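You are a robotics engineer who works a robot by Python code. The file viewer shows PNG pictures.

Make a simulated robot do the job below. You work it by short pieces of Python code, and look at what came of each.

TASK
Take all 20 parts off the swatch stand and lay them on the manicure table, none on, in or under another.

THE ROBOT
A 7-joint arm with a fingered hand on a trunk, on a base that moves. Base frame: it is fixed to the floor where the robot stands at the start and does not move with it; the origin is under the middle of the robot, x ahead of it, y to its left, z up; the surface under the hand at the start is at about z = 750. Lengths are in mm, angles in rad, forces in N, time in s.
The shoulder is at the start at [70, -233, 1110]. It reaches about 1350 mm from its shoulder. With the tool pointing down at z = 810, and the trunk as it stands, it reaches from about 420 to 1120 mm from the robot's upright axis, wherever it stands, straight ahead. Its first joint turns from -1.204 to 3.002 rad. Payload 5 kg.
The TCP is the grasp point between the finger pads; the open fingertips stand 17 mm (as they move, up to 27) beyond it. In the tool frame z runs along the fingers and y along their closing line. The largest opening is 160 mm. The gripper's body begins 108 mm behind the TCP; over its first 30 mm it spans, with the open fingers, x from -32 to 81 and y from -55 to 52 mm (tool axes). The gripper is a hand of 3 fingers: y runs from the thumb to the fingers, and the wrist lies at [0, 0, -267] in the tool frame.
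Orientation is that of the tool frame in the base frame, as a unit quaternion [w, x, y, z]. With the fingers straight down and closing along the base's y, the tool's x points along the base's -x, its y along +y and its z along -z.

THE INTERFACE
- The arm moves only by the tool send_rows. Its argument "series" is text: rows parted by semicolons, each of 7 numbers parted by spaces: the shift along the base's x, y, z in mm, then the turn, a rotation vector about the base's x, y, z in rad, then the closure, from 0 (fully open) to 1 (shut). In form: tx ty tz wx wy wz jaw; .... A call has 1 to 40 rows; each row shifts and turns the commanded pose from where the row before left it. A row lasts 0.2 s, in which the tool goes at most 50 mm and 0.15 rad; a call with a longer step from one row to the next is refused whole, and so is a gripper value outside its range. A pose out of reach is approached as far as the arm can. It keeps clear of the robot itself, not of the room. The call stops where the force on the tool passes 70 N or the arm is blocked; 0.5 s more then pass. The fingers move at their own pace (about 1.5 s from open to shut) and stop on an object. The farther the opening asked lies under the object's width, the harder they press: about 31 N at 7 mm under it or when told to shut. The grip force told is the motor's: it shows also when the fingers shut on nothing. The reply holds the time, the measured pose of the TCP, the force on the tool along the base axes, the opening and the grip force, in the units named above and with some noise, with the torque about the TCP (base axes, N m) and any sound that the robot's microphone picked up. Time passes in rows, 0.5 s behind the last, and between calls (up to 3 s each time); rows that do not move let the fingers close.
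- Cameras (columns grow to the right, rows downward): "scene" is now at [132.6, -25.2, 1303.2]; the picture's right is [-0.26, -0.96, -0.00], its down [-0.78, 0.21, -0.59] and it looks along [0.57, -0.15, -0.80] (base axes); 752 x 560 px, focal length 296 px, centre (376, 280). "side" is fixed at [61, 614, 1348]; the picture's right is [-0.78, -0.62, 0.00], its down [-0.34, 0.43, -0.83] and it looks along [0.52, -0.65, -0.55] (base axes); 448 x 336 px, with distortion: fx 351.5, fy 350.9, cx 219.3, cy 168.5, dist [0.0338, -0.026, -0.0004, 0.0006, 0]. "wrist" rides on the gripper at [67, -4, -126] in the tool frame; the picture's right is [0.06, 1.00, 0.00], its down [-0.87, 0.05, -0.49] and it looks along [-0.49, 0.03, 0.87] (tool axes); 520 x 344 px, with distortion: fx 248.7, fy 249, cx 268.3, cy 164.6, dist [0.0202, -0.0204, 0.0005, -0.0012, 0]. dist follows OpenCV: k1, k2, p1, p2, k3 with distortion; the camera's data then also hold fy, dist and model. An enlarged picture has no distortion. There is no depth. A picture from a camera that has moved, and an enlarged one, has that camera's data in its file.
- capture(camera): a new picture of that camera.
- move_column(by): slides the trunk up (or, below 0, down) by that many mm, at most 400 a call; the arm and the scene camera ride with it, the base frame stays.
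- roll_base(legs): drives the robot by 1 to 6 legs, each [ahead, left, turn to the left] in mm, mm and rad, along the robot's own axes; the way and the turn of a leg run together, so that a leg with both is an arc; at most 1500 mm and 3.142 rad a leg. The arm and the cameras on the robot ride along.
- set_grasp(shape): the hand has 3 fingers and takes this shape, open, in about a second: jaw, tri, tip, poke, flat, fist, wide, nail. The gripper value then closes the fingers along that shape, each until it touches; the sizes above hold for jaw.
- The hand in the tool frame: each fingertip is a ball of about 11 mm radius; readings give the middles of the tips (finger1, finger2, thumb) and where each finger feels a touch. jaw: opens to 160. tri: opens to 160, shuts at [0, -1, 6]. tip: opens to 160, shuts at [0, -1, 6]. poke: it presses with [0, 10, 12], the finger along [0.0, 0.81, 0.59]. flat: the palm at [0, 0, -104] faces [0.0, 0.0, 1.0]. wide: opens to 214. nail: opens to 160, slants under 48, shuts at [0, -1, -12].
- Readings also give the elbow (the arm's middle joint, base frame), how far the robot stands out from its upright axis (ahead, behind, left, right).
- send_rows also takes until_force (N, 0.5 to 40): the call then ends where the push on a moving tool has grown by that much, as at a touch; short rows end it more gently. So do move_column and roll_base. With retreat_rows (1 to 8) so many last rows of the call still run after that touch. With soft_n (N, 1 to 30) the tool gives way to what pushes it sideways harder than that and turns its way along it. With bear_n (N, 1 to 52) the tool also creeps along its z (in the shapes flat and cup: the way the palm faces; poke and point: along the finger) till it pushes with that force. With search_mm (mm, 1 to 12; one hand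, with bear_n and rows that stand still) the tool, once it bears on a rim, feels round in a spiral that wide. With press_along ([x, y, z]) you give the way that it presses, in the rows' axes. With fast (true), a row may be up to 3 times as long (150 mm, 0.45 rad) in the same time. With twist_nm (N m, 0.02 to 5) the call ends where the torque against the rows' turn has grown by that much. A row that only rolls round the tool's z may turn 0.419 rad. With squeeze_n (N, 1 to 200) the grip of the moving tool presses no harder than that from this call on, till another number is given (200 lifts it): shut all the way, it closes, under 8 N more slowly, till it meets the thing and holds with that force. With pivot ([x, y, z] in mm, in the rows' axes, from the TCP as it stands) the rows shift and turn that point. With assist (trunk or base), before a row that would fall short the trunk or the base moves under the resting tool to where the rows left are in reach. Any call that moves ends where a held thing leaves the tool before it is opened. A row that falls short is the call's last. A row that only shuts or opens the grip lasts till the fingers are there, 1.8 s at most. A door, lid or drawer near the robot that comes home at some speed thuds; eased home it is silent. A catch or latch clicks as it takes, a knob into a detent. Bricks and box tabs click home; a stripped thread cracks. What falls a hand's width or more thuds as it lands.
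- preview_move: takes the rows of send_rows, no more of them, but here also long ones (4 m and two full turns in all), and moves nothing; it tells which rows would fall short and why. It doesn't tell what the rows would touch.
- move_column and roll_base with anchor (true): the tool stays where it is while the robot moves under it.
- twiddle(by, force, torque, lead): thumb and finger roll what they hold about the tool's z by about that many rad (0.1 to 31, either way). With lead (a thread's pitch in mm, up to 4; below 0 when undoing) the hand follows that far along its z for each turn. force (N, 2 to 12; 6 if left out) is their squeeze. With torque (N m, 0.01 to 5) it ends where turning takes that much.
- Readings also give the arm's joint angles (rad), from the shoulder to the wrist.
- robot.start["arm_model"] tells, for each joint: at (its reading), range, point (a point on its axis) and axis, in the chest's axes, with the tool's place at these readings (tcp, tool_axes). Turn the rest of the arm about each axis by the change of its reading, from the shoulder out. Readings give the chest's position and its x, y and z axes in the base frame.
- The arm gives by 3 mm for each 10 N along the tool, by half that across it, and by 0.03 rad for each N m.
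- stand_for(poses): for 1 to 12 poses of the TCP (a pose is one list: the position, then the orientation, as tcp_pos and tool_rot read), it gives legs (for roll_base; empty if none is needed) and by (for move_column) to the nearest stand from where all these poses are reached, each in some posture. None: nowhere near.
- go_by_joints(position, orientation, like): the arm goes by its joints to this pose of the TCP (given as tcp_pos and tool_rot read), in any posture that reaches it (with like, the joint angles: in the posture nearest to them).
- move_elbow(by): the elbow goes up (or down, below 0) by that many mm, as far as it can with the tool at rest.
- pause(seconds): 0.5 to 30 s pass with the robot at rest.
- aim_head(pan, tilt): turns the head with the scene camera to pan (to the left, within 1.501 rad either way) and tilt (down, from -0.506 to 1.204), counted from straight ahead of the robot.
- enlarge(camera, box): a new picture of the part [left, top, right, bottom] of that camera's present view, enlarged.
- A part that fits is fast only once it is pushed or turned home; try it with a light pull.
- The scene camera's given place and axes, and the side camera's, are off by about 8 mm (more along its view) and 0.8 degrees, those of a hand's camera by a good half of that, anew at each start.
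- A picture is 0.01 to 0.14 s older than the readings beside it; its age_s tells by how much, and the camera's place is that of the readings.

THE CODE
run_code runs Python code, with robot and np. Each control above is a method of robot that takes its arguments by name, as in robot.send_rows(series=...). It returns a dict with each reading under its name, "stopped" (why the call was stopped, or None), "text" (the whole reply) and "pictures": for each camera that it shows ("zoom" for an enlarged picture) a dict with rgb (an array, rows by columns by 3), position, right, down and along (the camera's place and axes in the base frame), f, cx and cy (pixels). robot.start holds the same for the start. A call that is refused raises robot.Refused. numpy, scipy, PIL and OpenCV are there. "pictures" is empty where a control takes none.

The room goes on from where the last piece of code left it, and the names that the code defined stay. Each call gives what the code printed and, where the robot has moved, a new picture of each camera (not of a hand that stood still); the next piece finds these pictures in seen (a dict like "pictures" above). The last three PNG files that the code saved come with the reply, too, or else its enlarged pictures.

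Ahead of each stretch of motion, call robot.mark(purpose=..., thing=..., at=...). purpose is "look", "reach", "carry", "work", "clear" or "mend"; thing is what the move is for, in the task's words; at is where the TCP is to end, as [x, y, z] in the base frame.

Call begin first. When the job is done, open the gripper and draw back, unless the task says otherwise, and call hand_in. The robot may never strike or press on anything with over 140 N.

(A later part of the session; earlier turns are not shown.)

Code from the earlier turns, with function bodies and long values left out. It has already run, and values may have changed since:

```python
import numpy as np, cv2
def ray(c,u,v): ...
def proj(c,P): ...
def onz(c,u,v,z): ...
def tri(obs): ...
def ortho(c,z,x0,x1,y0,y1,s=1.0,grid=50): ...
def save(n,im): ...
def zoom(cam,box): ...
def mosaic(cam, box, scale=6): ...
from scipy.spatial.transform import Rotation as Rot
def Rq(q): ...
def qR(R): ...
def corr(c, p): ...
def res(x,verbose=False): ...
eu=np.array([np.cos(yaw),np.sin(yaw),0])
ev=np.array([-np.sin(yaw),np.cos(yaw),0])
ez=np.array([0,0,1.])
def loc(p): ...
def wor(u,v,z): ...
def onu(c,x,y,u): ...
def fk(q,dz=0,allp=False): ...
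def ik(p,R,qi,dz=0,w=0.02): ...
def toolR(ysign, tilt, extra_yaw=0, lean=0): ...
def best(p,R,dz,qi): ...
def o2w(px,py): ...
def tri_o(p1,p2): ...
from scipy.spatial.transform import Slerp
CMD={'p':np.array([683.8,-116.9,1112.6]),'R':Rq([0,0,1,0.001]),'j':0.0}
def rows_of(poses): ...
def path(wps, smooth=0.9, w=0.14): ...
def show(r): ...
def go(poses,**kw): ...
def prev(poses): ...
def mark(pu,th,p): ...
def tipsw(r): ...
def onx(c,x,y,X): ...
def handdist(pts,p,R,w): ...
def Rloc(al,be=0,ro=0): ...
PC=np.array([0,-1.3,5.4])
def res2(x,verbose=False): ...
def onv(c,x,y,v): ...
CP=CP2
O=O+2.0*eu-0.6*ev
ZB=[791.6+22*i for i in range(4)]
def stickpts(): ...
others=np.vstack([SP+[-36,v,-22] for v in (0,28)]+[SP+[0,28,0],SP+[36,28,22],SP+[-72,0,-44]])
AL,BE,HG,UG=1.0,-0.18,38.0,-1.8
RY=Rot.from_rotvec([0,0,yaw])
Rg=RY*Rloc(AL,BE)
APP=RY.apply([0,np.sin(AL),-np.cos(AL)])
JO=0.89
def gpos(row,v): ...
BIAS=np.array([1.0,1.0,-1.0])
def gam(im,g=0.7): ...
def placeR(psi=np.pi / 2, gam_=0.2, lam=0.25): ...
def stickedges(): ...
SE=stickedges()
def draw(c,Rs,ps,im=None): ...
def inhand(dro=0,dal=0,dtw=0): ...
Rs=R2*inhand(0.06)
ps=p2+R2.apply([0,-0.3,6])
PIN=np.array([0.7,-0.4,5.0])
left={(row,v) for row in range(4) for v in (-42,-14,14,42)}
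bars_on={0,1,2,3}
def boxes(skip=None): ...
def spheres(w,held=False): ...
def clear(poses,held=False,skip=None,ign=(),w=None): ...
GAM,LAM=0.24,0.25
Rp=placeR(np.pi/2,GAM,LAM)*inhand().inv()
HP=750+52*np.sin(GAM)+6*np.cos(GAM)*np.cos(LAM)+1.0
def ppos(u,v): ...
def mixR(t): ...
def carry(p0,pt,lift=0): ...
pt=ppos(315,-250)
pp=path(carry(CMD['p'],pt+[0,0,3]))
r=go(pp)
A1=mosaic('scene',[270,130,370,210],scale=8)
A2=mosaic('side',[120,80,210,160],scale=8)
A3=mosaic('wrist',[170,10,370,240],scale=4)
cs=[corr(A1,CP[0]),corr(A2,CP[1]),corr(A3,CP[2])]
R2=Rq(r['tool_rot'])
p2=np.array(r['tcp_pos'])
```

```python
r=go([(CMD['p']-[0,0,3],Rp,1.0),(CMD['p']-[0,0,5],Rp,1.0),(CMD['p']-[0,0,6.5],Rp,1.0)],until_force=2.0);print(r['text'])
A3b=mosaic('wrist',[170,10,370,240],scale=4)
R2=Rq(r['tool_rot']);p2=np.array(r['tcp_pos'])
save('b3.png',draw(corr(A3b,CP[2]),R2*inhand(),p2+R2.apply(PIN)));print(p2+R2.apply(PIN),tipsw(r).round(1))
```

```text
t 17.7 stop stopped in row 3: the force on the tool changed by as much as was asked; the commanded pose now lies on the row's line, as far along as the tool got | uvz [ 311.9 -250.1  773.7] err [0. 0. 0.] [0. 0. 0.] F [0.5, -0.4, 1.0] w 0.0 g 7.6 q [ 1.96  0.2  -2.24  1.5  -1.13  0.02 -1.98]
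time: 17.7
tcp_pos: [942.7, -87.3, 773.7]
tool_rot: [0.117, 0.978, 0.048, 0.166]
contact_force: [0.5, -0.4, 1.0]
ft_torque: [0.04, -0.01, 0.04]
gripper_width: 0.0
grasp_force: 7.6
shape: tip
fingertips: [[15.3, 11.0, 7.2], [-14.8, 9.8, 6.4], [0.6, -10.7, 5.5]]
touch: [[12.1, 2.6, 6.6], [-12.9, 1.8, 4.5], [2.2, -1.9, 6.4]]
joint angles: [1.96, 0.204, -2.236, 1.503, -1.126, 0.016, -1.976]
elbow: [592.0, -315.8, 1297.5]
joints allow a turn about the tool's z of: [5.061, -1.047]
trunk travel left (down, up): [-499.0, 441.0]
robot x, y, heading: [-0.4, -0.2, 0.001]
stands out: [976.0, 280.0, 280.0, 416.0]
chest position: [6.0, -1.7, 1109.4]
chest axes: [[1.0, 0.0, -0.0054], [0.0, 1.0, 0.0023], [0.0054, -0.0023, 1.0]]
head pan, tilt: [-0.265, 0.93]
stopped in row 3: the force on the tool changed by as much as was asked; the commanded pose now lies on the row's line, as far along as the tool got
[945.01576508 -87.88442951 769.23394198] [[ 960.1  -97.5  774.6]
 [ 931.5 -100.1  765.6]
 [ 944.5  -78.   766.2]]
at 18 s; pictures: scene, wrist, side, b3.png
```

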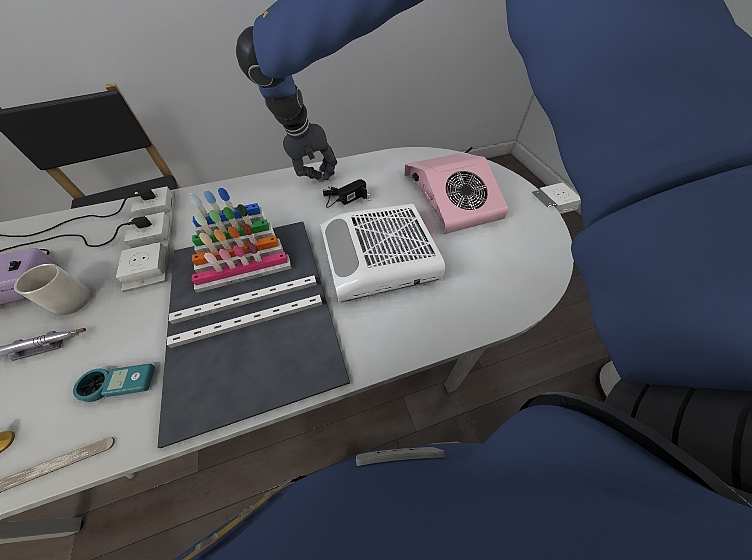

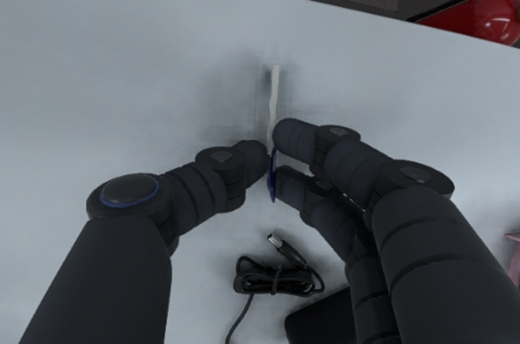

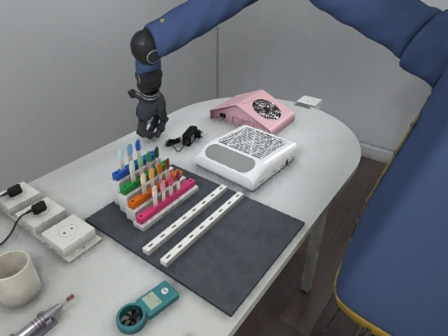

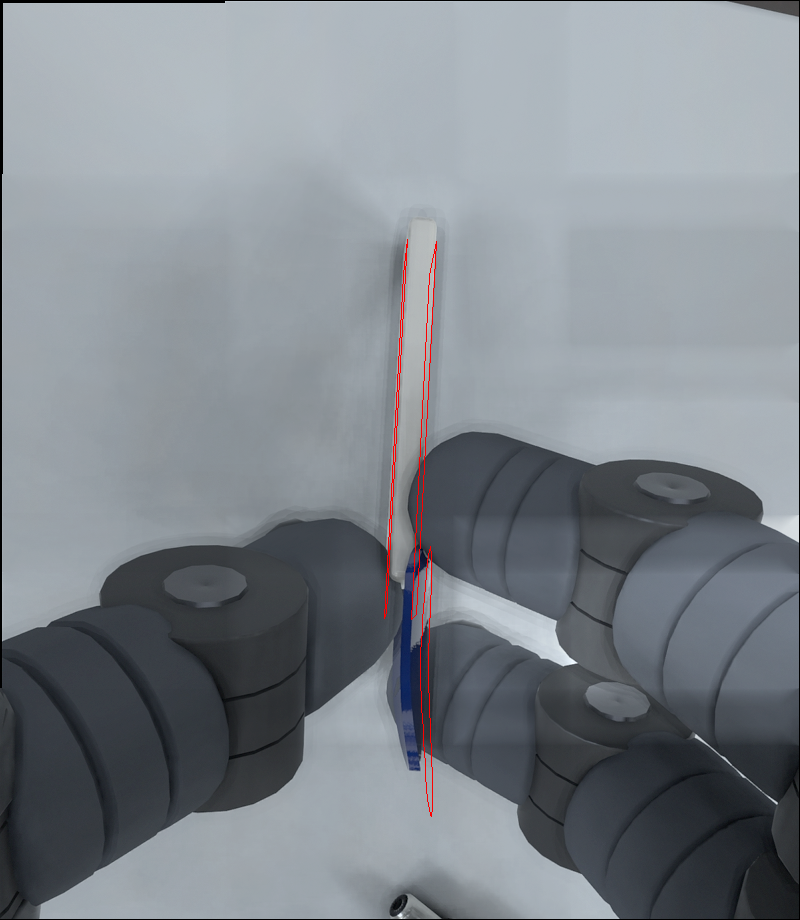

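```python
p0=CMD['p'].copy();CMD['R']=Rp
mark('clear','dark blue swatch stick',p0+[0,0,50])
pp=[(p0,Rp,JO)]
CMD['j']=JO
pp+=path([(p0+[0,0,12],Rp,JO,8),(p0+[-5,0,50],Rp,JO,25)])
r=go(pp)
A1=mosaic('scene',[270,130,370,210],scale=8);A3=mosaic('wrist',[170,10,370,240],scale=4)
save('b1.png',gam(A1['rgb']));save('b3.png',gam(A3['rgb']))
```

```text
t 20.3 stop None | uvz [ 307.5 -247.9  822.6] err [ 0.5  1.9 -1.1] [0.003 0.002 0.004] F [0.2, 0.1, -0.3] w 17.6 g 0.1 q [ 2.02  0.22 -2.21  1.52 -1.17  0.06 -1.98]
at 20 s; pictures: scene, wrist, side, b1.png, b3.png
```

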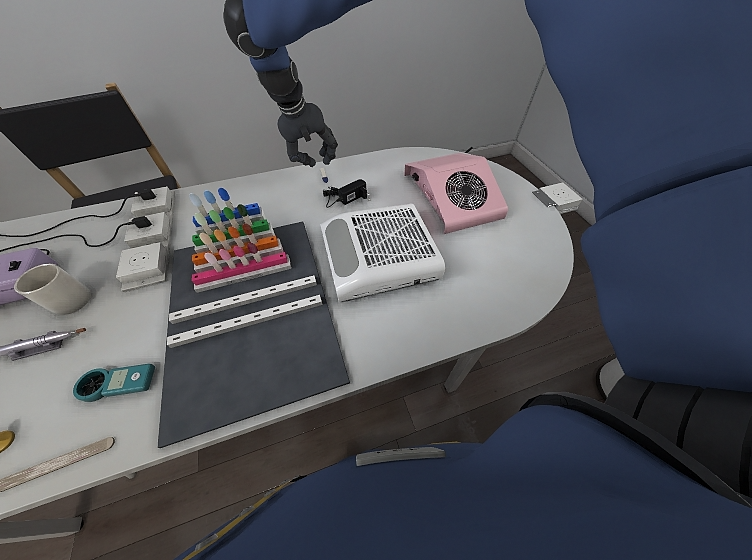

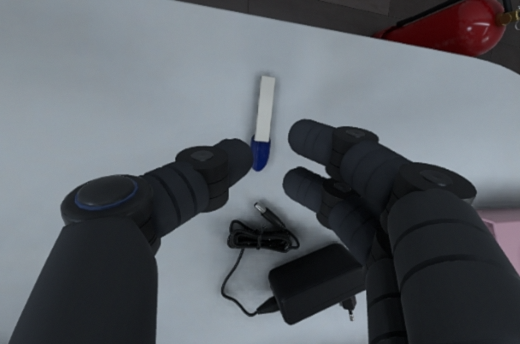

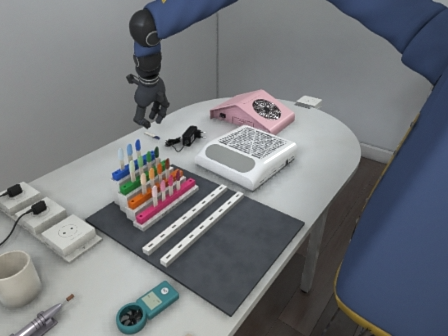

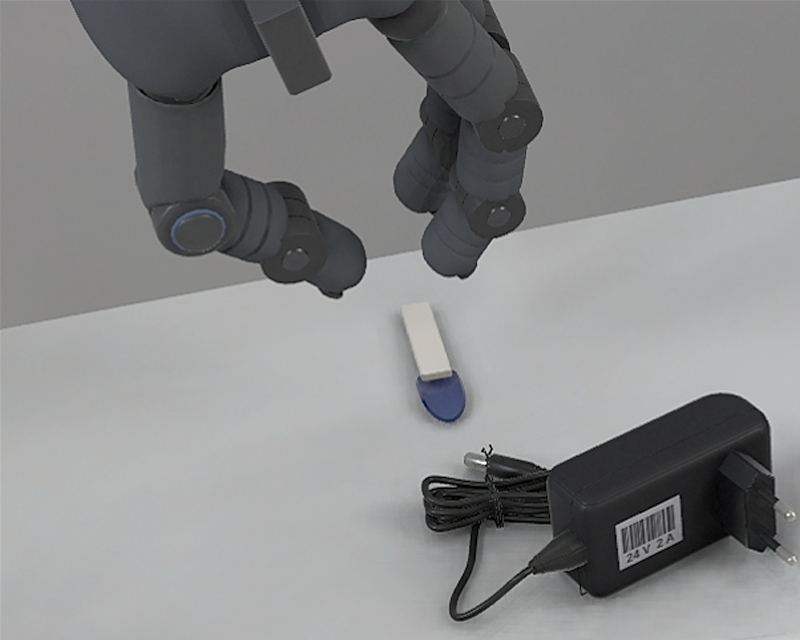

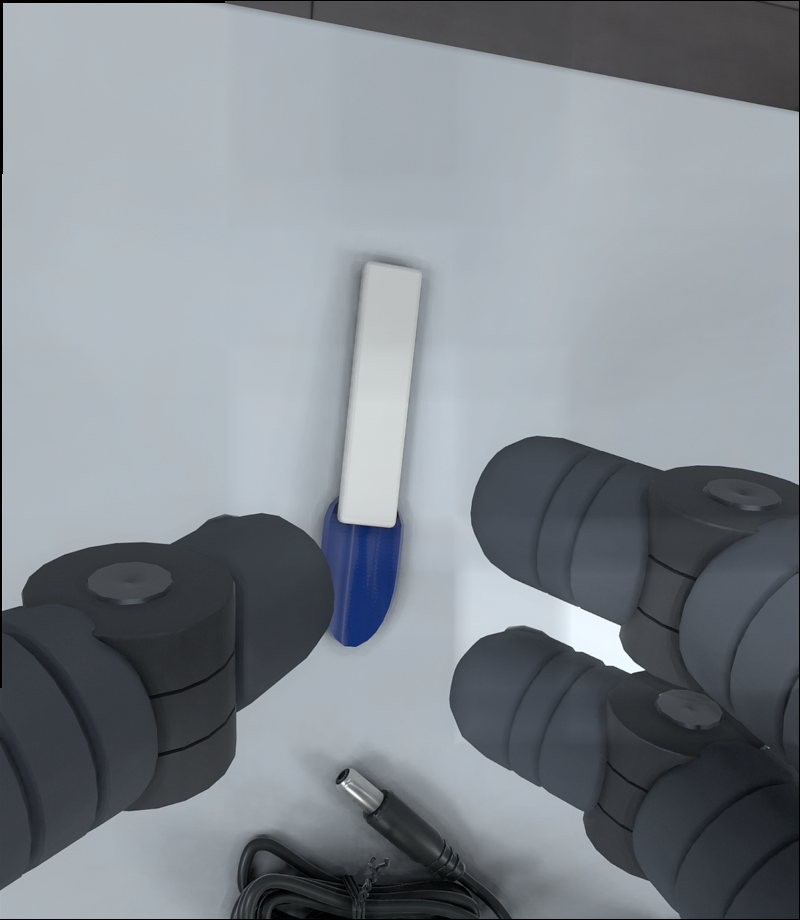

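```python
c=corr(A3,CP[2]);c1=corr(A1,CP[0])
for p,q in (((364,262),(402,305)),((422,272),(428,302)),((350,646),(452,422)),((339,520),(421,376))):
    print(loc(onz(c,*p,755)).round(1),loc(tri([(c,*p),(c1,*q)])[0]).round(1))
print(loc(onz(c,240,3,750)),loc(onz(c,799,111,750)),loc(onz(c,342,775,755)))
print(r.get('sound'),[k for k in r.keys()])
```

```text
[ 365.8 -256.9  755. ] [ 365.9 -258.3  754.4]
[ 365.2 -268.7  755. ] [ 365.4 -269.4  754.1]
[ 289.5 -258.8  755. ] [ 288.8 -260.1  751.9]
[ 315.6 -254.9  755. ] [ 315.6 -255.1  755.7]
[ 409.31461241 -231.78438515  750.        ] [ 408.39165193 -352.95830433  750.        ] [ 261.28214197 -258.77896488  755.        ]
None ['stopped', 'text', 'time', 'tcp_pos', 'tool_rot', 'contact_force', 'ft_torque', 'gripper_width', 'grasp_force', 'shape', 'fingertips', 'joint angles', 'elbow', "joints allow a turn about the tool's z of", 'trunk travel left (down, up)', 'robot x, y, heading', 'stands out', 'chest position', 'chest axes', 'head pan, tilt', 'pictures']
at 20 s; pictures: none, as the robot has not moved
```

```python
HP=768.3
NAMES={(3,-42):'dark blue',(3,-14):'blue',(3,14):'light blue',(3,42):'pale blue',(2,-42):'dark green',(2,-14):'green',(2,14):'light green',(2,42):'pale green',
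(1,-42):'dark orange',(1,-14):'orange',(1,14):'light orange',(1,42):'pale orange',(0,-42):'dark pink',(0,-14):'pink',(0,14):'light pink',(0,42):'pale pink'}
ORDER=[(row,v) for v in (-42,-14,14,42) for row in (3,2,1,0)]
SPOT=[(315,-250+42*i) for i in range(9)]+[(218,-170+42*i) for i in range(7)]
def arc(a,e,k1,h1,h2,t0,N=12):
    c1=a+RY.apply([0,-k1,h1]);c2=e+[0,0,h2];out=[]
    for t in np.linspace(0,1,N+1):
        p=(1-t)**3*a+3*t*(1-t)**2*c1+3*t*t*(1-t)*c2+t**3*e
        out.append((p,mixR(float(np.clip((t-t0)/(0.97-t0),0,1)))))
    return out
def bestarc(a,e,held,w,skip,need=13):
    cands=[]
    for k1 in (20,50,90):
        for h1 in (30,60,100,140,190):
            for h2 in (40,90,140):
                for t0 in (0.0,0.1):
                    A=arc(a,e,k1,h1,h2,t0)
                    L=sum(np.linalg.norm(A[i+1][0]-A[i][0]) for i in range(len(A)-1))
                    cands.append((L+t0*100,A,(k1,h1,h2,t0)))
    cands.sort(key=lambda c:c[0]);bst=None
    for L,A,pa in cands:
        cl=clear([(p,R,1) for p,R in arc(a,e,*pa,N=30)[3:]],held,skip,w=w)
        if cl[0][1][0]>=need:return A,pa,cl
        if bst is None or cl[0][1][0]>bst[2][0][1][0]:bst=(A,pa,cl)
    return bst
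def plan_reach(key):
    pg=gpos(*key)+BIAS;pre=pg-APP*38
    A,pa,cl=bestarc(pre,CMD['p'],False,17,None)
    pp=path([(p,R,JO,45) for p,R in A[::-1][1:]]+[(pg-APP*12,Rg,JO,16),(pg,Rg,JO,8)])
    return pp,pg,pa,cl
def plan_carry(key,spot):
    a=CMD['p']+[0,0,24];pt=ppos(*spot);e=pt+[0,0,40]
    A,pa,cl=bestarc(a,e,True,0,key)
    pp=path([(a,Rg,1.0,10)]+[(p,R,1.0,45) for p,R in A[1:]]+[(pt+[0,0,8],Rp,1.0,20),(pt,Rp,1.0,6)])
    return pp,pt,pa,cl
# dry run
import copy,time
sv=(dict(CMD),set(left));t_=time.time()
for i in range(1,16):
    key=ORDER[i];pp,pg,pa,cl=plan_reach(key);c1_=clear(pp,False,key)[:2]
    CMD.update(p=pg,R=Rg,j=1.0)
    p2_,pt,pb,cl2=plan_carry(key,SPOT[i]);c2_=clear(p2_[5:],True,key,ign=('table',))[:2]
    print(key,len(pp),pa,c1_,'|',len(p2_),pb,c2_)
    left.discard(key);CMD.update(p=pt+[-5,0,45],R=Rp,j=JO)
CMD.update(sv[0]);left=sv[1];print(time.time()-t_)
```

```text
(2, -42) 20 (20, 30, 40, 0.0) [('s1_-42', (-0.8, 19, 1)), ('bar3', (4.4, 19, 22))] | 23 (90, 60, 40, 0.0) [('bar3', (16.2, 0, 44)), ('step3', (23.2, 0, 44))]
(1, -42) 20 (20, 30, 40, 0.0) [('s0_-42', (-0.8, 19, 1)), ('bar3', (1.3, 19, 28))] | 23 (50, 100, 40, 0.0) [('bar2', (15.6, 0, 44)), ('bar3', (22.6, 1, 44))]
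(0, -42) 20 (20, 30, 40, 0.0) [('dust', (-0.9, 19, 37)), ('bar2', (1.1, 19, 28))] | 23 (90, 100, 40, 0.0) [('bar1', (16.5, 0, 44)), ('bar2', (20.3, 1, 44))]
(3, -14) 20 (20, 30, 40, 0.0) [('s2_-14', (-0.8, 19, 1)), ('s3_14', (8.7, 19, 11))] | 23 (20, 60, 40, 0.0) [('s3_14', (21.3, 0, 11)), ('bar3', (21.9, 0, 44))]
(2, -14) 20 (20, 30, 40, 0.0) [('s1_-14', (-0.8, 19, 1)), ('bar3', (4.4, 19, 22))] | 23 (20, 100, 40, 0.0) [('s3_14', (12.7, 0, 22)), ('bar3', (15.0, 0, 44))]
(1, -14) 20 (50, 60, 40, 0.0) [('s0_-14', (-0.8, 19, 1)), ('bar3', (1.1, 19, 28))] | 23 (50, 140, 40, 0.0) [('bar3', (19.0, 2, 44)), ('s3_14', (20.9, 3, 22))]
(0, -14) 20 (90, 100, 40, 0.0) [('bar2', (1.1, 19, 28)), ('bar1', (4.4, 19, 22))] | 23 (90, 140, 90, 0.0) [('bar3', (15.0, 3, 44)), ('s3_14', (19.2, 4, 22))]
(3, 14) 20 (50, 30, 40, 0.0) [('s2_14', (-0.8, 19, 1)), ('s3_42', (8.7, 19, 11))] | 23 (20, 60, 40, 0.0) [('strip', (9.6, 17, 29)), ('s3_42', (13.4, 1, 11))]
(2, 14) 20 (50, 30, 40, 0.0) [('s1_14', (-0.8, 19, 1)), ('bar3', (4.4, 19, 22))] | 23 (20, 100, 40, 0.0) [('bar3', (18.3, 0, 44)), ('s3_42', (24.3, 0, 22))]
(1, 14) 20 (90, 30, 40, 0.0) [('s0_14', (-0.8, 19, 1)), ('bar3', (1.1, 19, 28))] | 23 (20, 100, 90, 0.0) [('bar3', (13.5, 3, 44)), ('bar2', (20.9, 0, 44))]
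(0, 14) 20 (20, 100, 40, 0.0) [('bar2', (1.1, 19, 28)), ('bar1', (4.4, 19, 22))] | 23 (20, 140, 90, 0.0) [('bar3', (7.6, 17, 38)), ('step3', (22.8, 17, 38))]
(3, 42) 20 (20, 30, 40, 0.0) [('s2_42', (-0.8, 19, 1)), ('bar3', (17.7, 19, 0))] | 23 (20, 30, 90, 0.0) [('bar3', (7.6, 17, 38)), ('step3', (22.8, 17, 38))]
(2, 42) 20 (20, 60, 40, 0.0) [('s1_42', (-0.8, 19, 1)), ('bar3', (4.4, 19, 22))] | 23 (20, 100, 40, 0.0) [('bar3', (7.6, 17, 38)), ('step3', (22.8, 17, 38))]
(1, 42) 20 (20, 60, 90, 0.0) [('s0_42', (-0.8, 19, 1)), ('bar3', (1.1, 19, 28))] | 23 (20, 100, 90, 0.0) [('bar3', (7.6, 17, 38)), ('bar2', (20.9, 0, 44))]
(0, 42) 20 (20, 30, 140, 0.0) [('bar2', (1.1, 19, 28)), ('bar1', (4.4, 19, 22))] | 23 (20, 140, 90, 0.0) [('strip', (12.0, 17, 29)), ('bar3', (16.5, 5, 44))]
32.34468388557434
at 20 s; pictures: none, as the robot has not moved
```

```python
def barpts(du,dz):
    return np.array([(du+u,v,dz) for u in np.arange(-9,9.1,3) for v in np.arange(-100,40,3.)])
bp=np.vstack([barpts(36,22),barpts(72,44),barpts(108,66)])
for h in (38,41,43):
  for al in (0.92,1.0):
    s=''
    for be in (-0.1,-0.14,-0.18):
        R=Rloc(al,be);c_=np.array([-1.8,0,h+1]);p_=c_-R.apply(PC)
        s+=' | be%.2f st %s bars %s %s'%(be,handdist(others,p_,R,17).min().round(0),handdist(bp,p_,R,17).min().round(0),handdist(bp,p_,R,0).min().round(0))
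    print(h,al,s)
```

```text
38 0.92  | be-0.10 st 3.0 bars 7.0 8.0 | be-0.14 st 4.0 bars 5.0 6.0 | be-0.18 st 5.0 bars 4.0 4.0
38 1.0  | be-0.10 st 2.0 bars 4.0 5.0 | be-0.14 st 3.0 bars 3.0 3.0 | be-0.18 st 4.0 bars 1.0 1.0
41 0.92  | be-0.10 st 3.0 bars 10.0 11.0 | be-0.14 st 4.0 bars 8.0 9.0 | be-0.18 st 5.0 bars 6.0 7.0
41 1.0  | be-0.10 st 3.0 bars 7.0 8.0 | be-0.14 st 4.0 bars 5.0 6.0 | be-0.18 st 4.0 bars 4.0 4.0
43 0.92  | be-0.10 st 4.0 bars 12.0 13.0 | be-0.14 st 4.0 bars 10.0 11.0 | be-0.18 st 5.0 bars 8.0 9.0
43 1.0  | be-0.10 st 3.0 bars 9.0 10.0 | be-0.14 st 4.0 bars 7.0 8.0 | be-0.18 st 5.0 bars 6.0 6.0
at 20 s; pictures: none, as the robot has not moved
```

```python
AL,BE,HG,UG=0.98,-0.15,41.5,-1.2
Rg=RY*Rloc(AL,BE);APP=RY.apply([0,np.sin(AL),-np.cos(AL)])
GAM=0.225;Rp=placeR(np.pi/2,GAM,LAM)*inhand().inv();HP=768.3
SPOT=[(312,-250+42*i) for i in range(9)]+[(220,-170+42*i) for i in range(7)]
def reach(i):
    key=ORDER[i];pp,pg,pa,cl=plan_reach(key)
    pv=robot.preview_move(series=rows_of(pp))['text']
    assert pv.startswith('every row is in reach'),pv
    mark('reach',NAMES[key]+' swatch stick',pg)
    r=go(pp)
    tp=np.array([loc(t) for t in tipsw(r)])-[36*key[0],key[1],ZB[key[0]]];print('  tips',tp.round(1).tolist())
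    return r,tp
r,tp=reach(1)
A2=mosaic('side',[115,110,200,190],scale=8);save('a2.png',gam(A2['rgb']))
A3=mosaic('wrist',[190,80,370,240],scale=4);save('a3.png',gam(A3['rgb']))
```

```text
t 24.6 stop None | uvz [ 70.7 -45.8 880.6] err [-0.7 -0.1  1.4] [0.006 0.004 0.   ] F [-0.1, -0.8, 0.4] w 17.6 g 0.0 q [ 1.45  0.68 -1.44  1.89 -0.78  0.44 -0.32]
  tips [[-21.8, -9.4, 30.7], [-20.7, 7.8, 56.2], [19.1, 3.4, 40.7]]
at 25 s; pictures: scene, wrist, side, a2.png, a3.png
```

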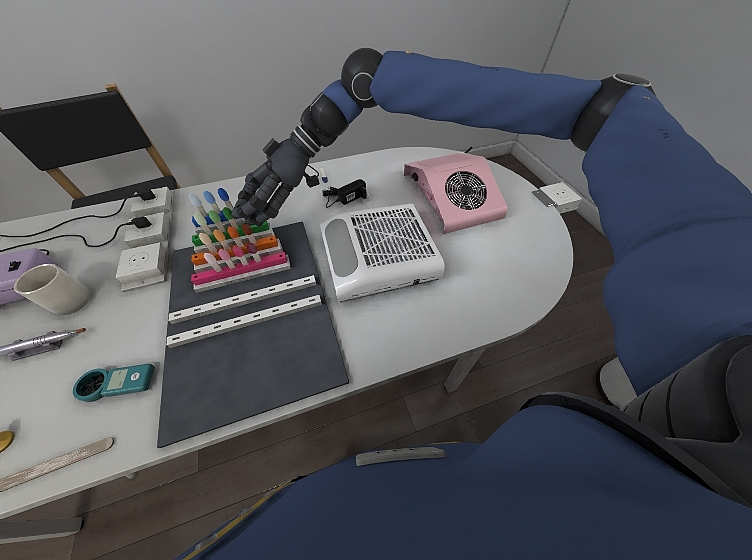

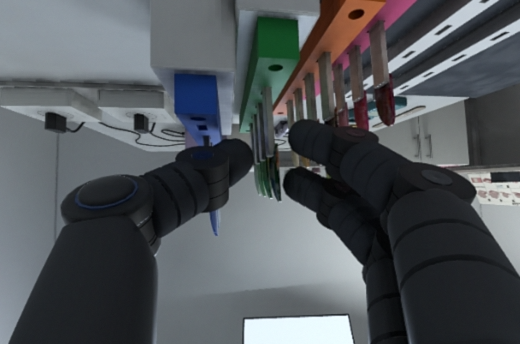

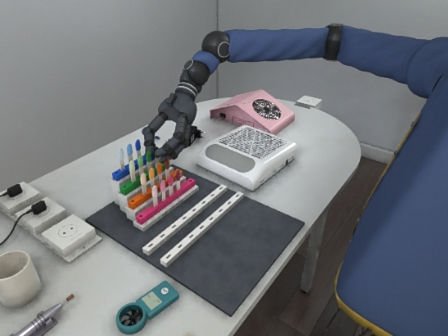

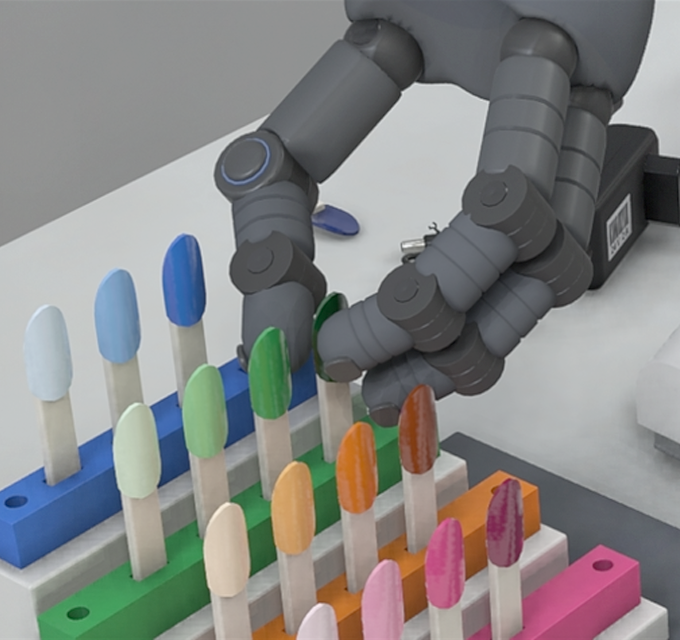

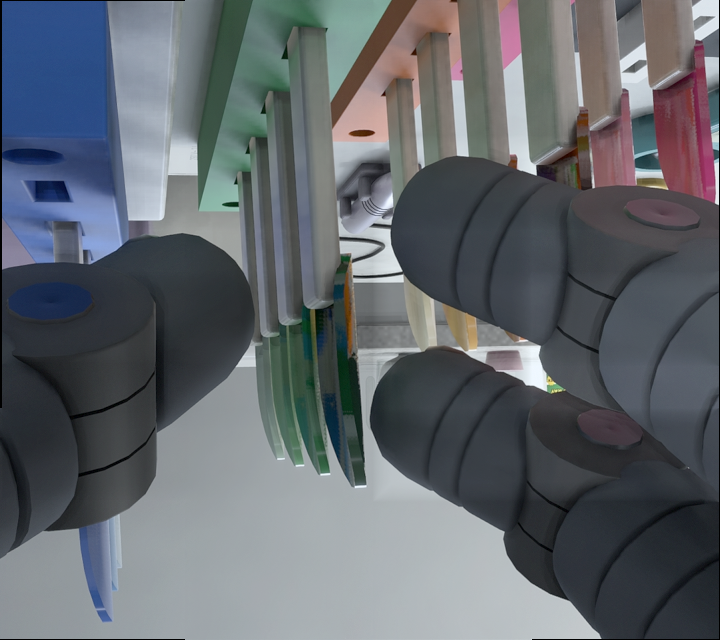

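```python
def ntouch(r): return sum(1 for t in (r.get('touch') or []) if t is not None and len(t)==3)
def pinch():
    r=go([(CMD['p'],CMD['R'],1.0)],squeeze_n=8);print('  touch',r.get('touch'),'elbow',r['elbow']);return r
def carry_i(i):
    key=ORDER[i];pp,pt,pa,cl=plan_carry(key,SPOT[i])
    pv=robot.preview_move(series=rows_of(pp))['text']
    assert pv.startswith('every row is in reach'),pv
    mark('carry',NAMES[key]+' swatch stick',pt)
    r=go(pp);left.discard(key);print('  touch',r.get('touch'),'pinch z',(np.array(r['tcp_pos'])+Rq(r['tool_rot']).apply(PIN))[2].round(1),'elbow',r['elbow']);return r
r=pinch()
if ntouch(r)==3:
    r=carry_i(1)
    A3=mosaic('wrist',[170,10,370,240],scale=3);R2=Rq(r['tool_rot']);p2=np.array(r['tcp_pos']);save('b3.png',gam(A3['rgb']))
```

```text
t 26.3 stop None | uvz [ 70.8 -45.7 880.4] err [-0.6 -0.   1.2] [ 0.007  0.001 -0.001] F [1.0, 0.8, -0.2] w 0.2 g 8.2 q [ 1.45  0.68 -1.44  1.89 -0.78  0.44 -0.32]
  touch [[11.1, 2.6, 7.5], [-14.6, 3.9, 1.2], [1.0, -2.6, 6.7]] elbow [525.7, -557.9, 1059.0]
t 31.1 stop None | uvz [ 310.1 -205.8  772.2] err [ 0.5  1.5 -0.5] [0.003 0.002 0.002] F [0.2, 0.7, 2.0] w 0.7 g 8.1 q [ 1.98  0.14 -2.26  1.51 -1.09  0.01 -1.9 ]
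  touch [[11.3, 3.5, 6.6], [-13.3, 3.3, 1.9], [-0.4, -5.2, 9.3]] pinch z 767.8 elbow [594.0, -281.0, 1308.1]
at 31 s; pictures: scene, wrist, side, b3.png
```

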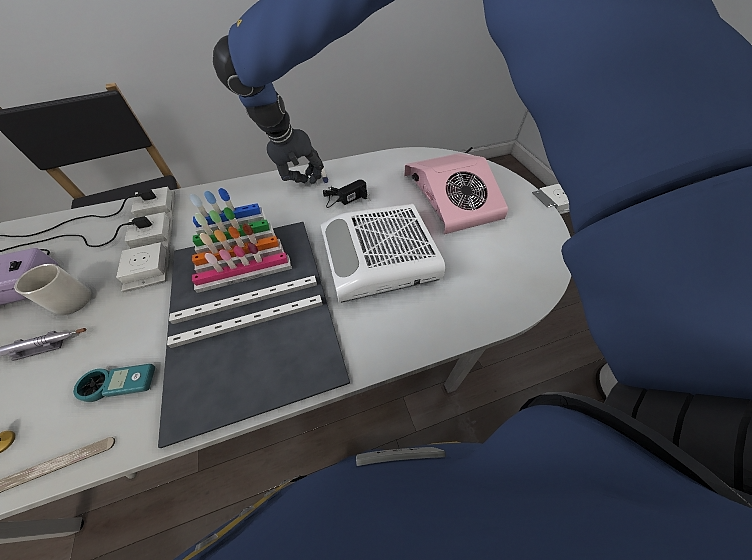

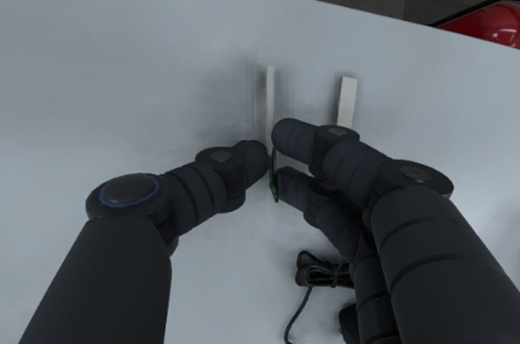

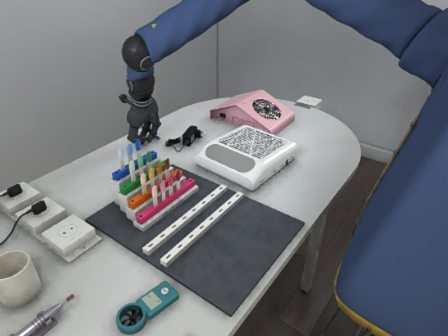

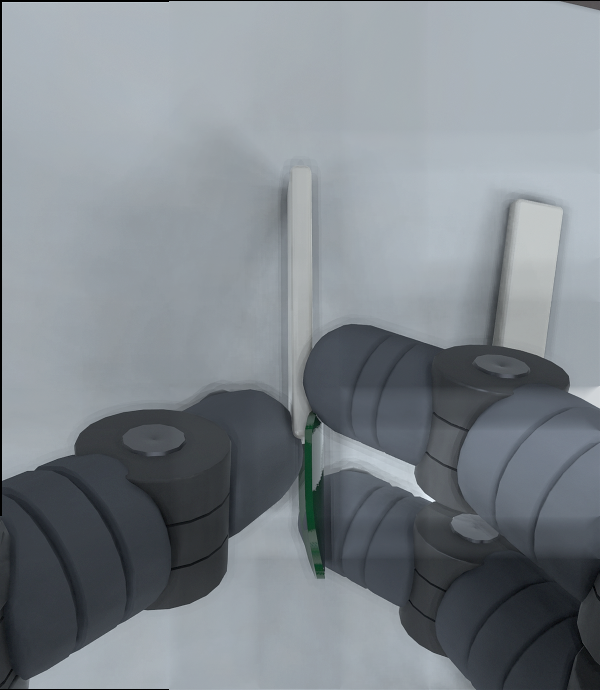

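```python
def release(i):
    p0=CMD['p'].copy();mark('clear',NAMES[ORDER[i]]+' swatch stick',p0+[-5,0,45])
    pp=[(p0+[0,0,0.5],Rp,JO)];j0=CMD['j'];CMD['j']=JO
    pp+=path([(p0+[0,0,12],Rp,JO,9),(p0+[-5,0,45],Rp,JO,30)],smooth=0.6);CMD['j']=j0
    return go(pp)
def uvmap(c,u0,u1,v0,v1,z=754,s=3,grid=20):
    U,V=np.meshgrid(np.arange(u1,u0,-1/s),np.arange(v1,v0,-1/s),indexing='ij')
    Pw=O+U[...,None]*eu+V[...,None]*ev+z*ez
    uv=proj(c,Pw).astype(np.float32)
    im=cv2.remap(np.ascontiguousarray(c['rgb']),uv[...,0],uv[...,1],cv2.INTER_CUBIC)
    for x in range(int(np.ceil(u0/grid))*grid,int(u1),grid):
        r_=int((u1-x)*s);cv2.line(im,(0,r_),(8,r_),(255,0,0),1);cv2.putText(im,str(x),(10,r_+4),0,0.35,(255,0,0),1)
    for y in range(int(np.ceil(v0/grid))*grid,int(v1),grid):
        r_=int((v1-y)*s);cv2.line(im,(r_,0),(r_,8),(255,0,0),1);cv2.putText(im,str(y),(r_-12,20),0,0.35,(255,0,0),1)
    return im
def looktable():
    c=corr(mosaic('wrist',[0,0,520,344],scale=2),CP[2]);save('tw.png',gam(uvmap(c,160,420,-300,160,s=2.2),0.85))
HP=769.3
r=release(1);looktable()
```

```text
t 33.6 stop None | uvz [ 303.6 -205.6  817.2] err [-1.   1.4 -0.5] [0.003 0.002 0.002] F [-0.8, -0.3, 0.7] w 18.1 g 0.1 q [ 2.03  0.15 -2.24  1.53 -1.13  0.04 -1.9 ]
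at 34 s; pictures: scene, wrist, side, tw.png
```

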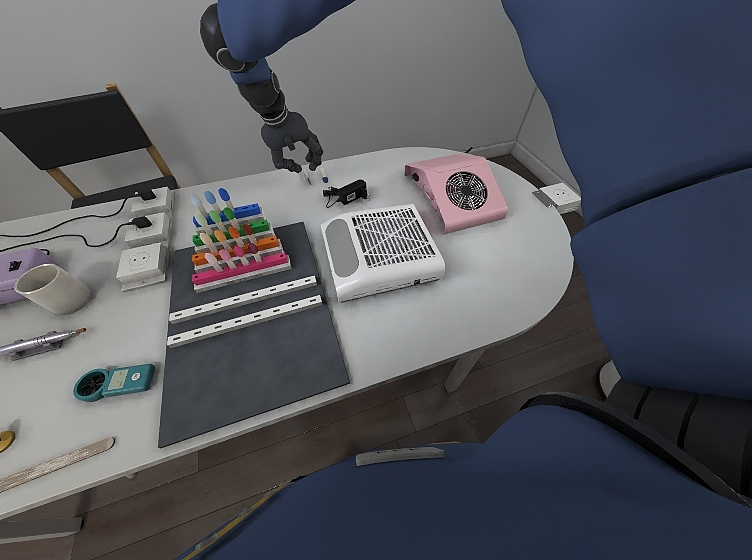

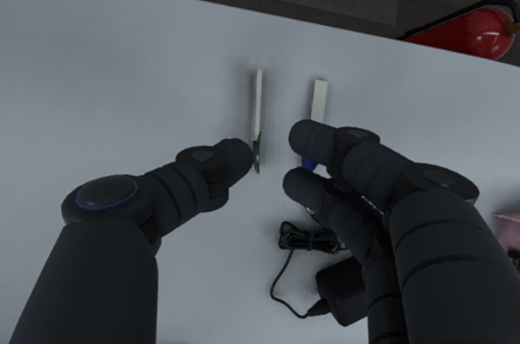

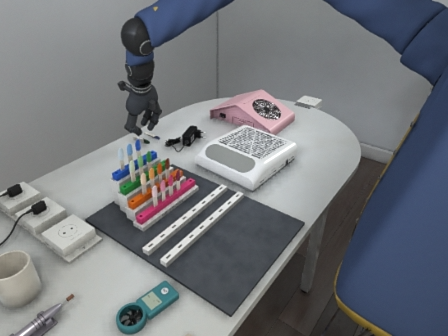

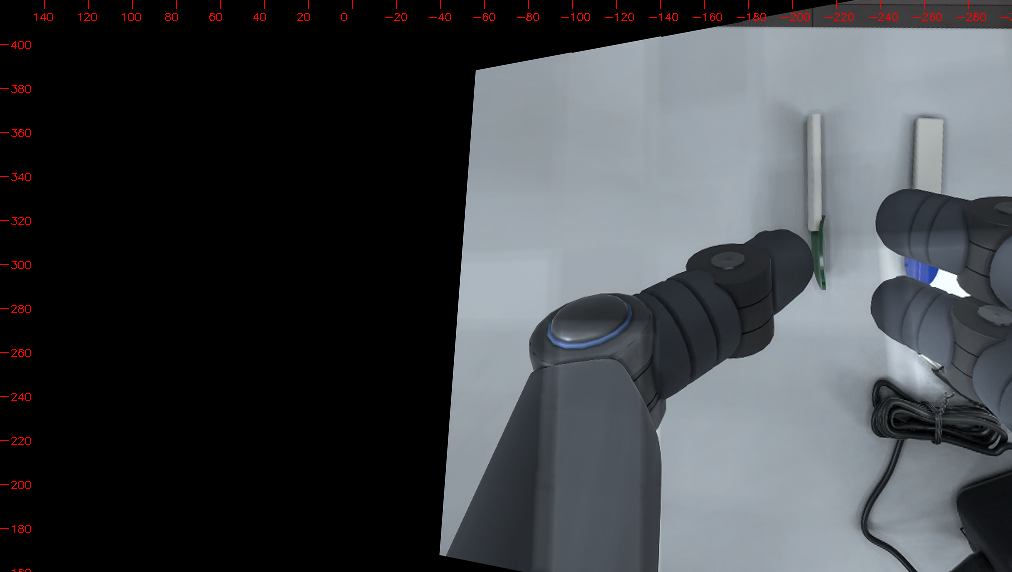

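```python
pt=ppos(*SPOT[1])+[0,0,1]-2*ev
mark('mend','dark green swatch stick',pt+20*ev+[0,0,40])
pp=path([(pt+[0,0,10],Rp,JO,22),(pt,Rp,JO,8),(pt+17*ev+[0,0,1],Rp,JO,7),(pt+23*ev+[0,0,10],Rp,JO,14),(pt+23*ev+[-5,0,45],Rp,JO,30)],smooth=0.6)
print(len(pp));r=go(pp);looktable()
```

```text
9
t 35.8 stop None | uvz [ 303.7 -184.2  816.9] err [-0.9  1.7 -2.8] [ 0.003 -0.002  0.004] F [0.6, -0.3, -0.4] w 18.7 g 0.2 q [ 2.02  0.12 -2.22  1.51 -1.14  0.05 -1.9 ]
at 36 s; pictures: scene, wrist, side, tw.png
```

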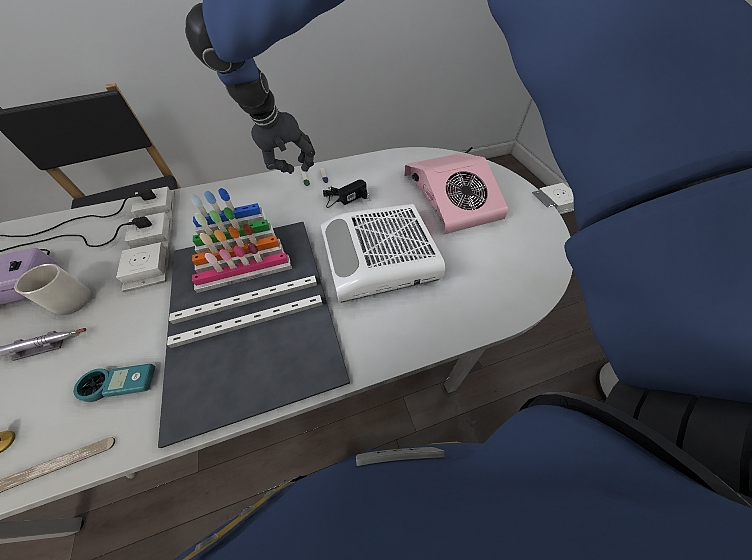

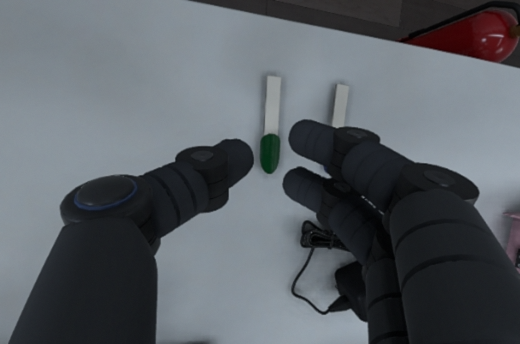

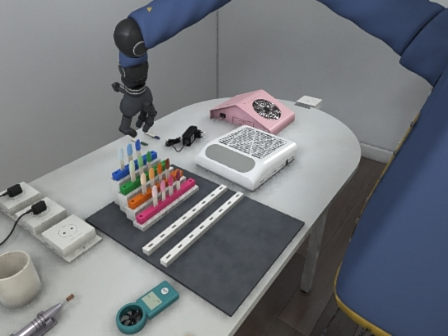

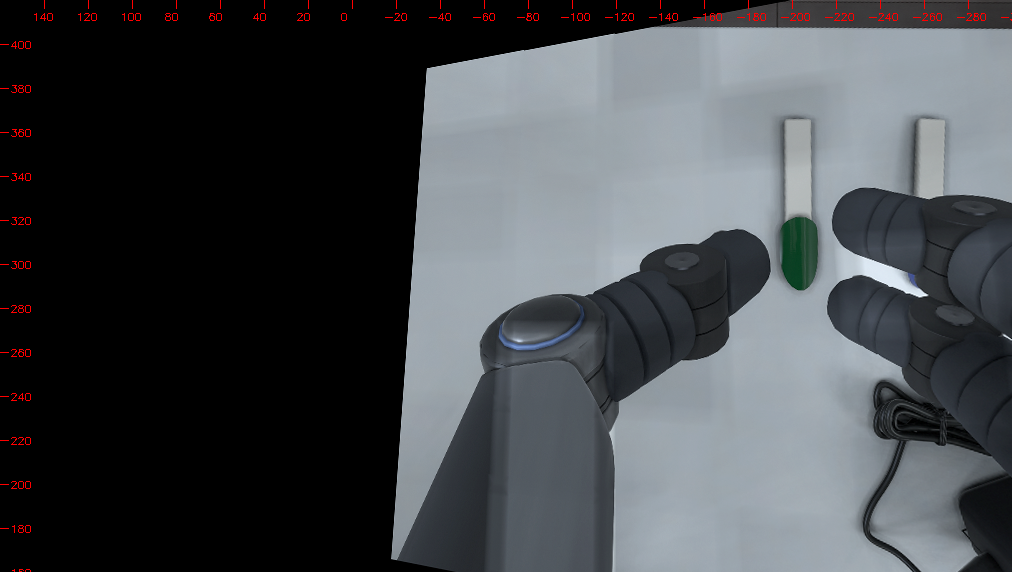

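```python
SPOT=SPOT[:2]+[(312,-169+39*i) for i in range(7)]+[(220,-169+39*i) for i in range(7)]
def release(i):
    p0=CMD['p'].copy();end=p0+20*ev+[-5,0,45]
    pp=[(p0+4*ev+[0,0,0.7],Rp,JO),(p0+10*ev+[0,0,1.3],Rp,JO),(p0+16*ev+[0,0,2.3],Rp,JO),(p0+20*ev+[0,0,9],Rp,JO),(p0+21*ev+[-2,0,26],Rp,JO),(end,Rp,JO)]
    cl=clear(pp,ign=('table',));assert cl[0][1][0]>4,cl
    mark('clear',NAMES[ORDER[i]]+' swatch stick',end)
    return go(pp)
def cycle(i):
    print('==',i,NAMES[ORDER[i]])
    r,tp=reach(i)
    dev=tp.mean(0)-[-7.8,0.6,42.5]
    if r['stopped'] or np.abs(dev).max()>3 or np.linalg.norm(r['contact_force'])>3: print('CHECK reach',dev);return False
    r=pinch()
    if ntouch(r)<3: print('CHECK pinch');return False
    r=carry_i(i)
    if r['stopped'] or ntouch(r)<3 or np.linalg.norm(r['contact_force'])>6: print('CHECK carry');return False
    r=release(i)
    return not r['stopped']
cycle(2);looktable()
```

```text
== 2 dark orange
t 40.2 stop None | uvz [ 34.9 -43.7 857. ] err [-0.6  2.  -0.2] [ 0.006  0.    -0.006] F [0.1, 0.2, 0.8] w 18.7 g 0.0 q [ 1.42  0.71 -1.47  1.97 -0.74  0.38 -0.31]
  tips [[-21.6, -7.1, 29.6], [-21.1, 10.0, 54.2], [18.7, 5.7, 39.2]]
t 41.5 stop None | uvz [ 35.1 -44.  856.9] err [-0.4  1.7 -0.3] [ 0.006  0.002 -0.004] F [0.7, -0.7, 0.1] w 2.7 g 6.9 q [ 1.42  0.71 -1.46  1.97 -0.74  0.38 -0.31]
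  touch [[10.3, 4.0, 6.5], [-12.8, 3.8, 1.5], [1.1, -1.9, 6.9]] elbow [514.4, -573.4, 1047.8]
t 46.4 stop None | uvz [ 309.2 -167.8  773.6] err [-0.4  0.5 -0.1] [ 0.002  0.003 -0.003] F [0.2, -0.3, 0.1] w 0.9 g 8.5 q [ 1.97  0.07 -2.26  1.47 -1.1   0.04 -1.87]
  touch [[12.6, 4.2, 6.9], [-12.6, 2.1, 3.2], [1.5, -1.5, 6.0]] pinch z 769.2 elbow [593.7, -244.4, 1307.6]
t 48.1 stop None | uvz [ 303.7 -148.   817.1] err [-0.8 -0.  -1.6] [ 0.004  0.001 -0.002] F [0.1, 1.0, 0.8] w 17.4 g 0.1 q [ 2.02  0.05 -2.23  1.48 -1.13  0.09 -1.86]
at 48 s; pictures: scene, wrist, side, tw.png
```

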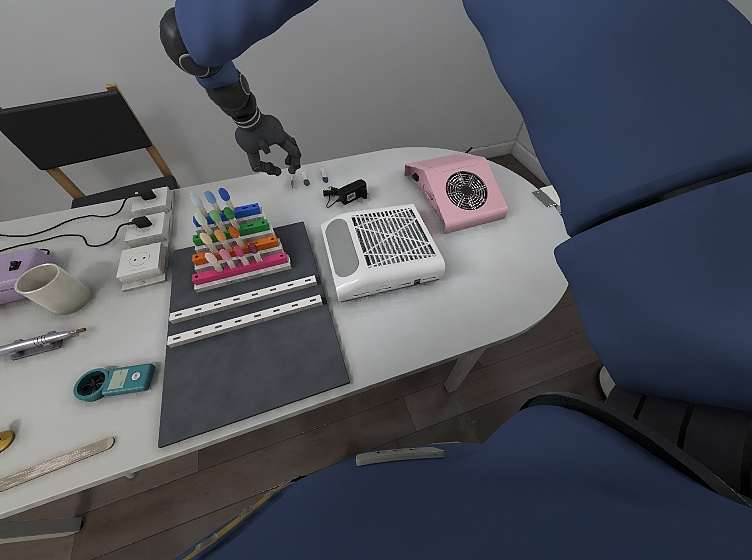

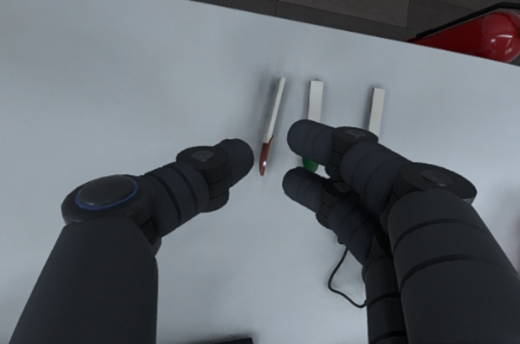

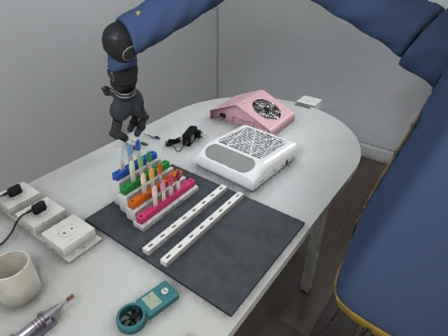

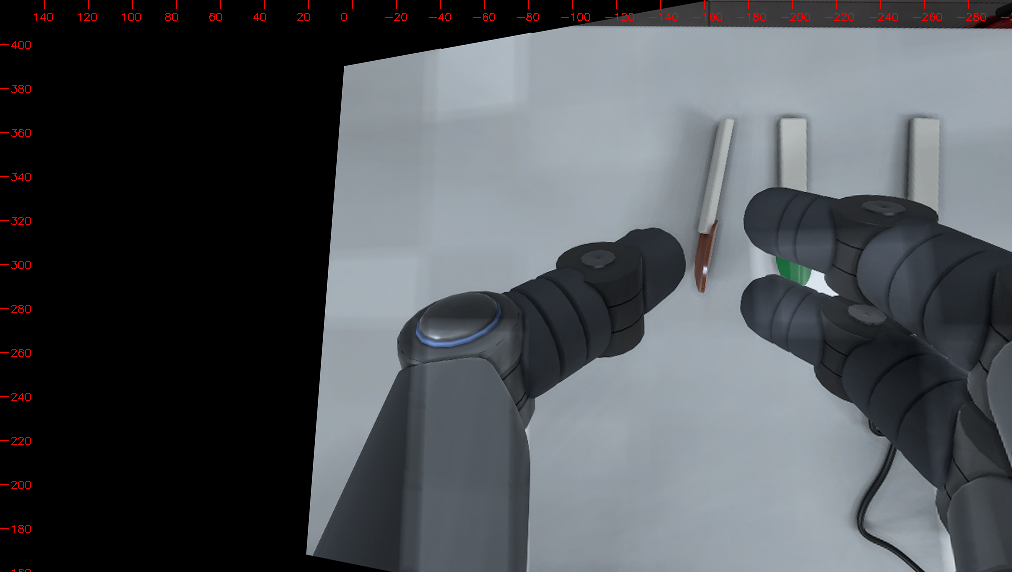

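```python
pt=ppos(312,-160)+[0,0,1]
mark('mend','dark orange swatch stick',pt+22*ev+[-5,0,45])
pp=path([(pt+[0,0,10],Rp,JO,22),(pt,Rp,JO,8),(pt+17*ev+[0,0,1],Rp,JO,7),(pt+23*ev+[0,0,10],Rp,JO,14),(pt+23*ev+[-5,0,45],Rp,JO,30)],smooth=0.6)
r=go(pp);looktable()
def release(i):
    p0=CMD['p'].copy();end=p0+22*ev+[-5,0,45]
    pp=[(p0,Rp,JO),(p0+4*ev+[0,0,1],Rp,JO),(p0+11*ev+[0,0,1.4],Rp,JO),(p0+18*ev+[0,0,2],Rp,JO),(p0+22*ev+[0,0,9],Rp,JO),(p0+23*ev+[-2,0,26],Rp,JO),(end,Rp,JO)]
    cl=clear(pp,ign=('table',));assert cl[0][1][0]>4,cl
    mark('clear',NAMES[ORDER[i]]+' swatch stick',end)
    return go(pp)
for u,v in ((312,72),(220,65),(220,-169)):
    print(clear([(ppos(u,v)+k*ev+[0,0,1],Rp,JO) for k in (0,18)],ign=('table',)))
```

```text
t 50.2 stop None | uvz [ 305.7 -134.4  819.4] err [ 1.   1.7 -0.3] [ 0.004  0.001 -0.002] F [0.2, -1.1, -0.4] w 17.7 g 0.0 q [ 2.02  0.04 -2.22  1.46 -1.14  0.1  -1.86]
[('strip', (6.5, 1, 28)), ('plugs', (13.3, 1, 29)), ('step3', (85.4, 0, 38)), ('bar3', (89.1, 0, 38))]
[('strip', (9.9, 1, 29)), ('bar3', (14.5, 0, 38)), ('s3_42', (19.2, 0, 36)), ('plugs', (20.3, 1, 29))]
[('cable', (20.4, 0, 14)), ('bar3', (28.1, 1, 33)), ('step3', (28.6, 1, 33)), ('s3_-14', (45.8, 1, 34))]
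at 50 s; pictures: scene, wrist, side, tw.png
```

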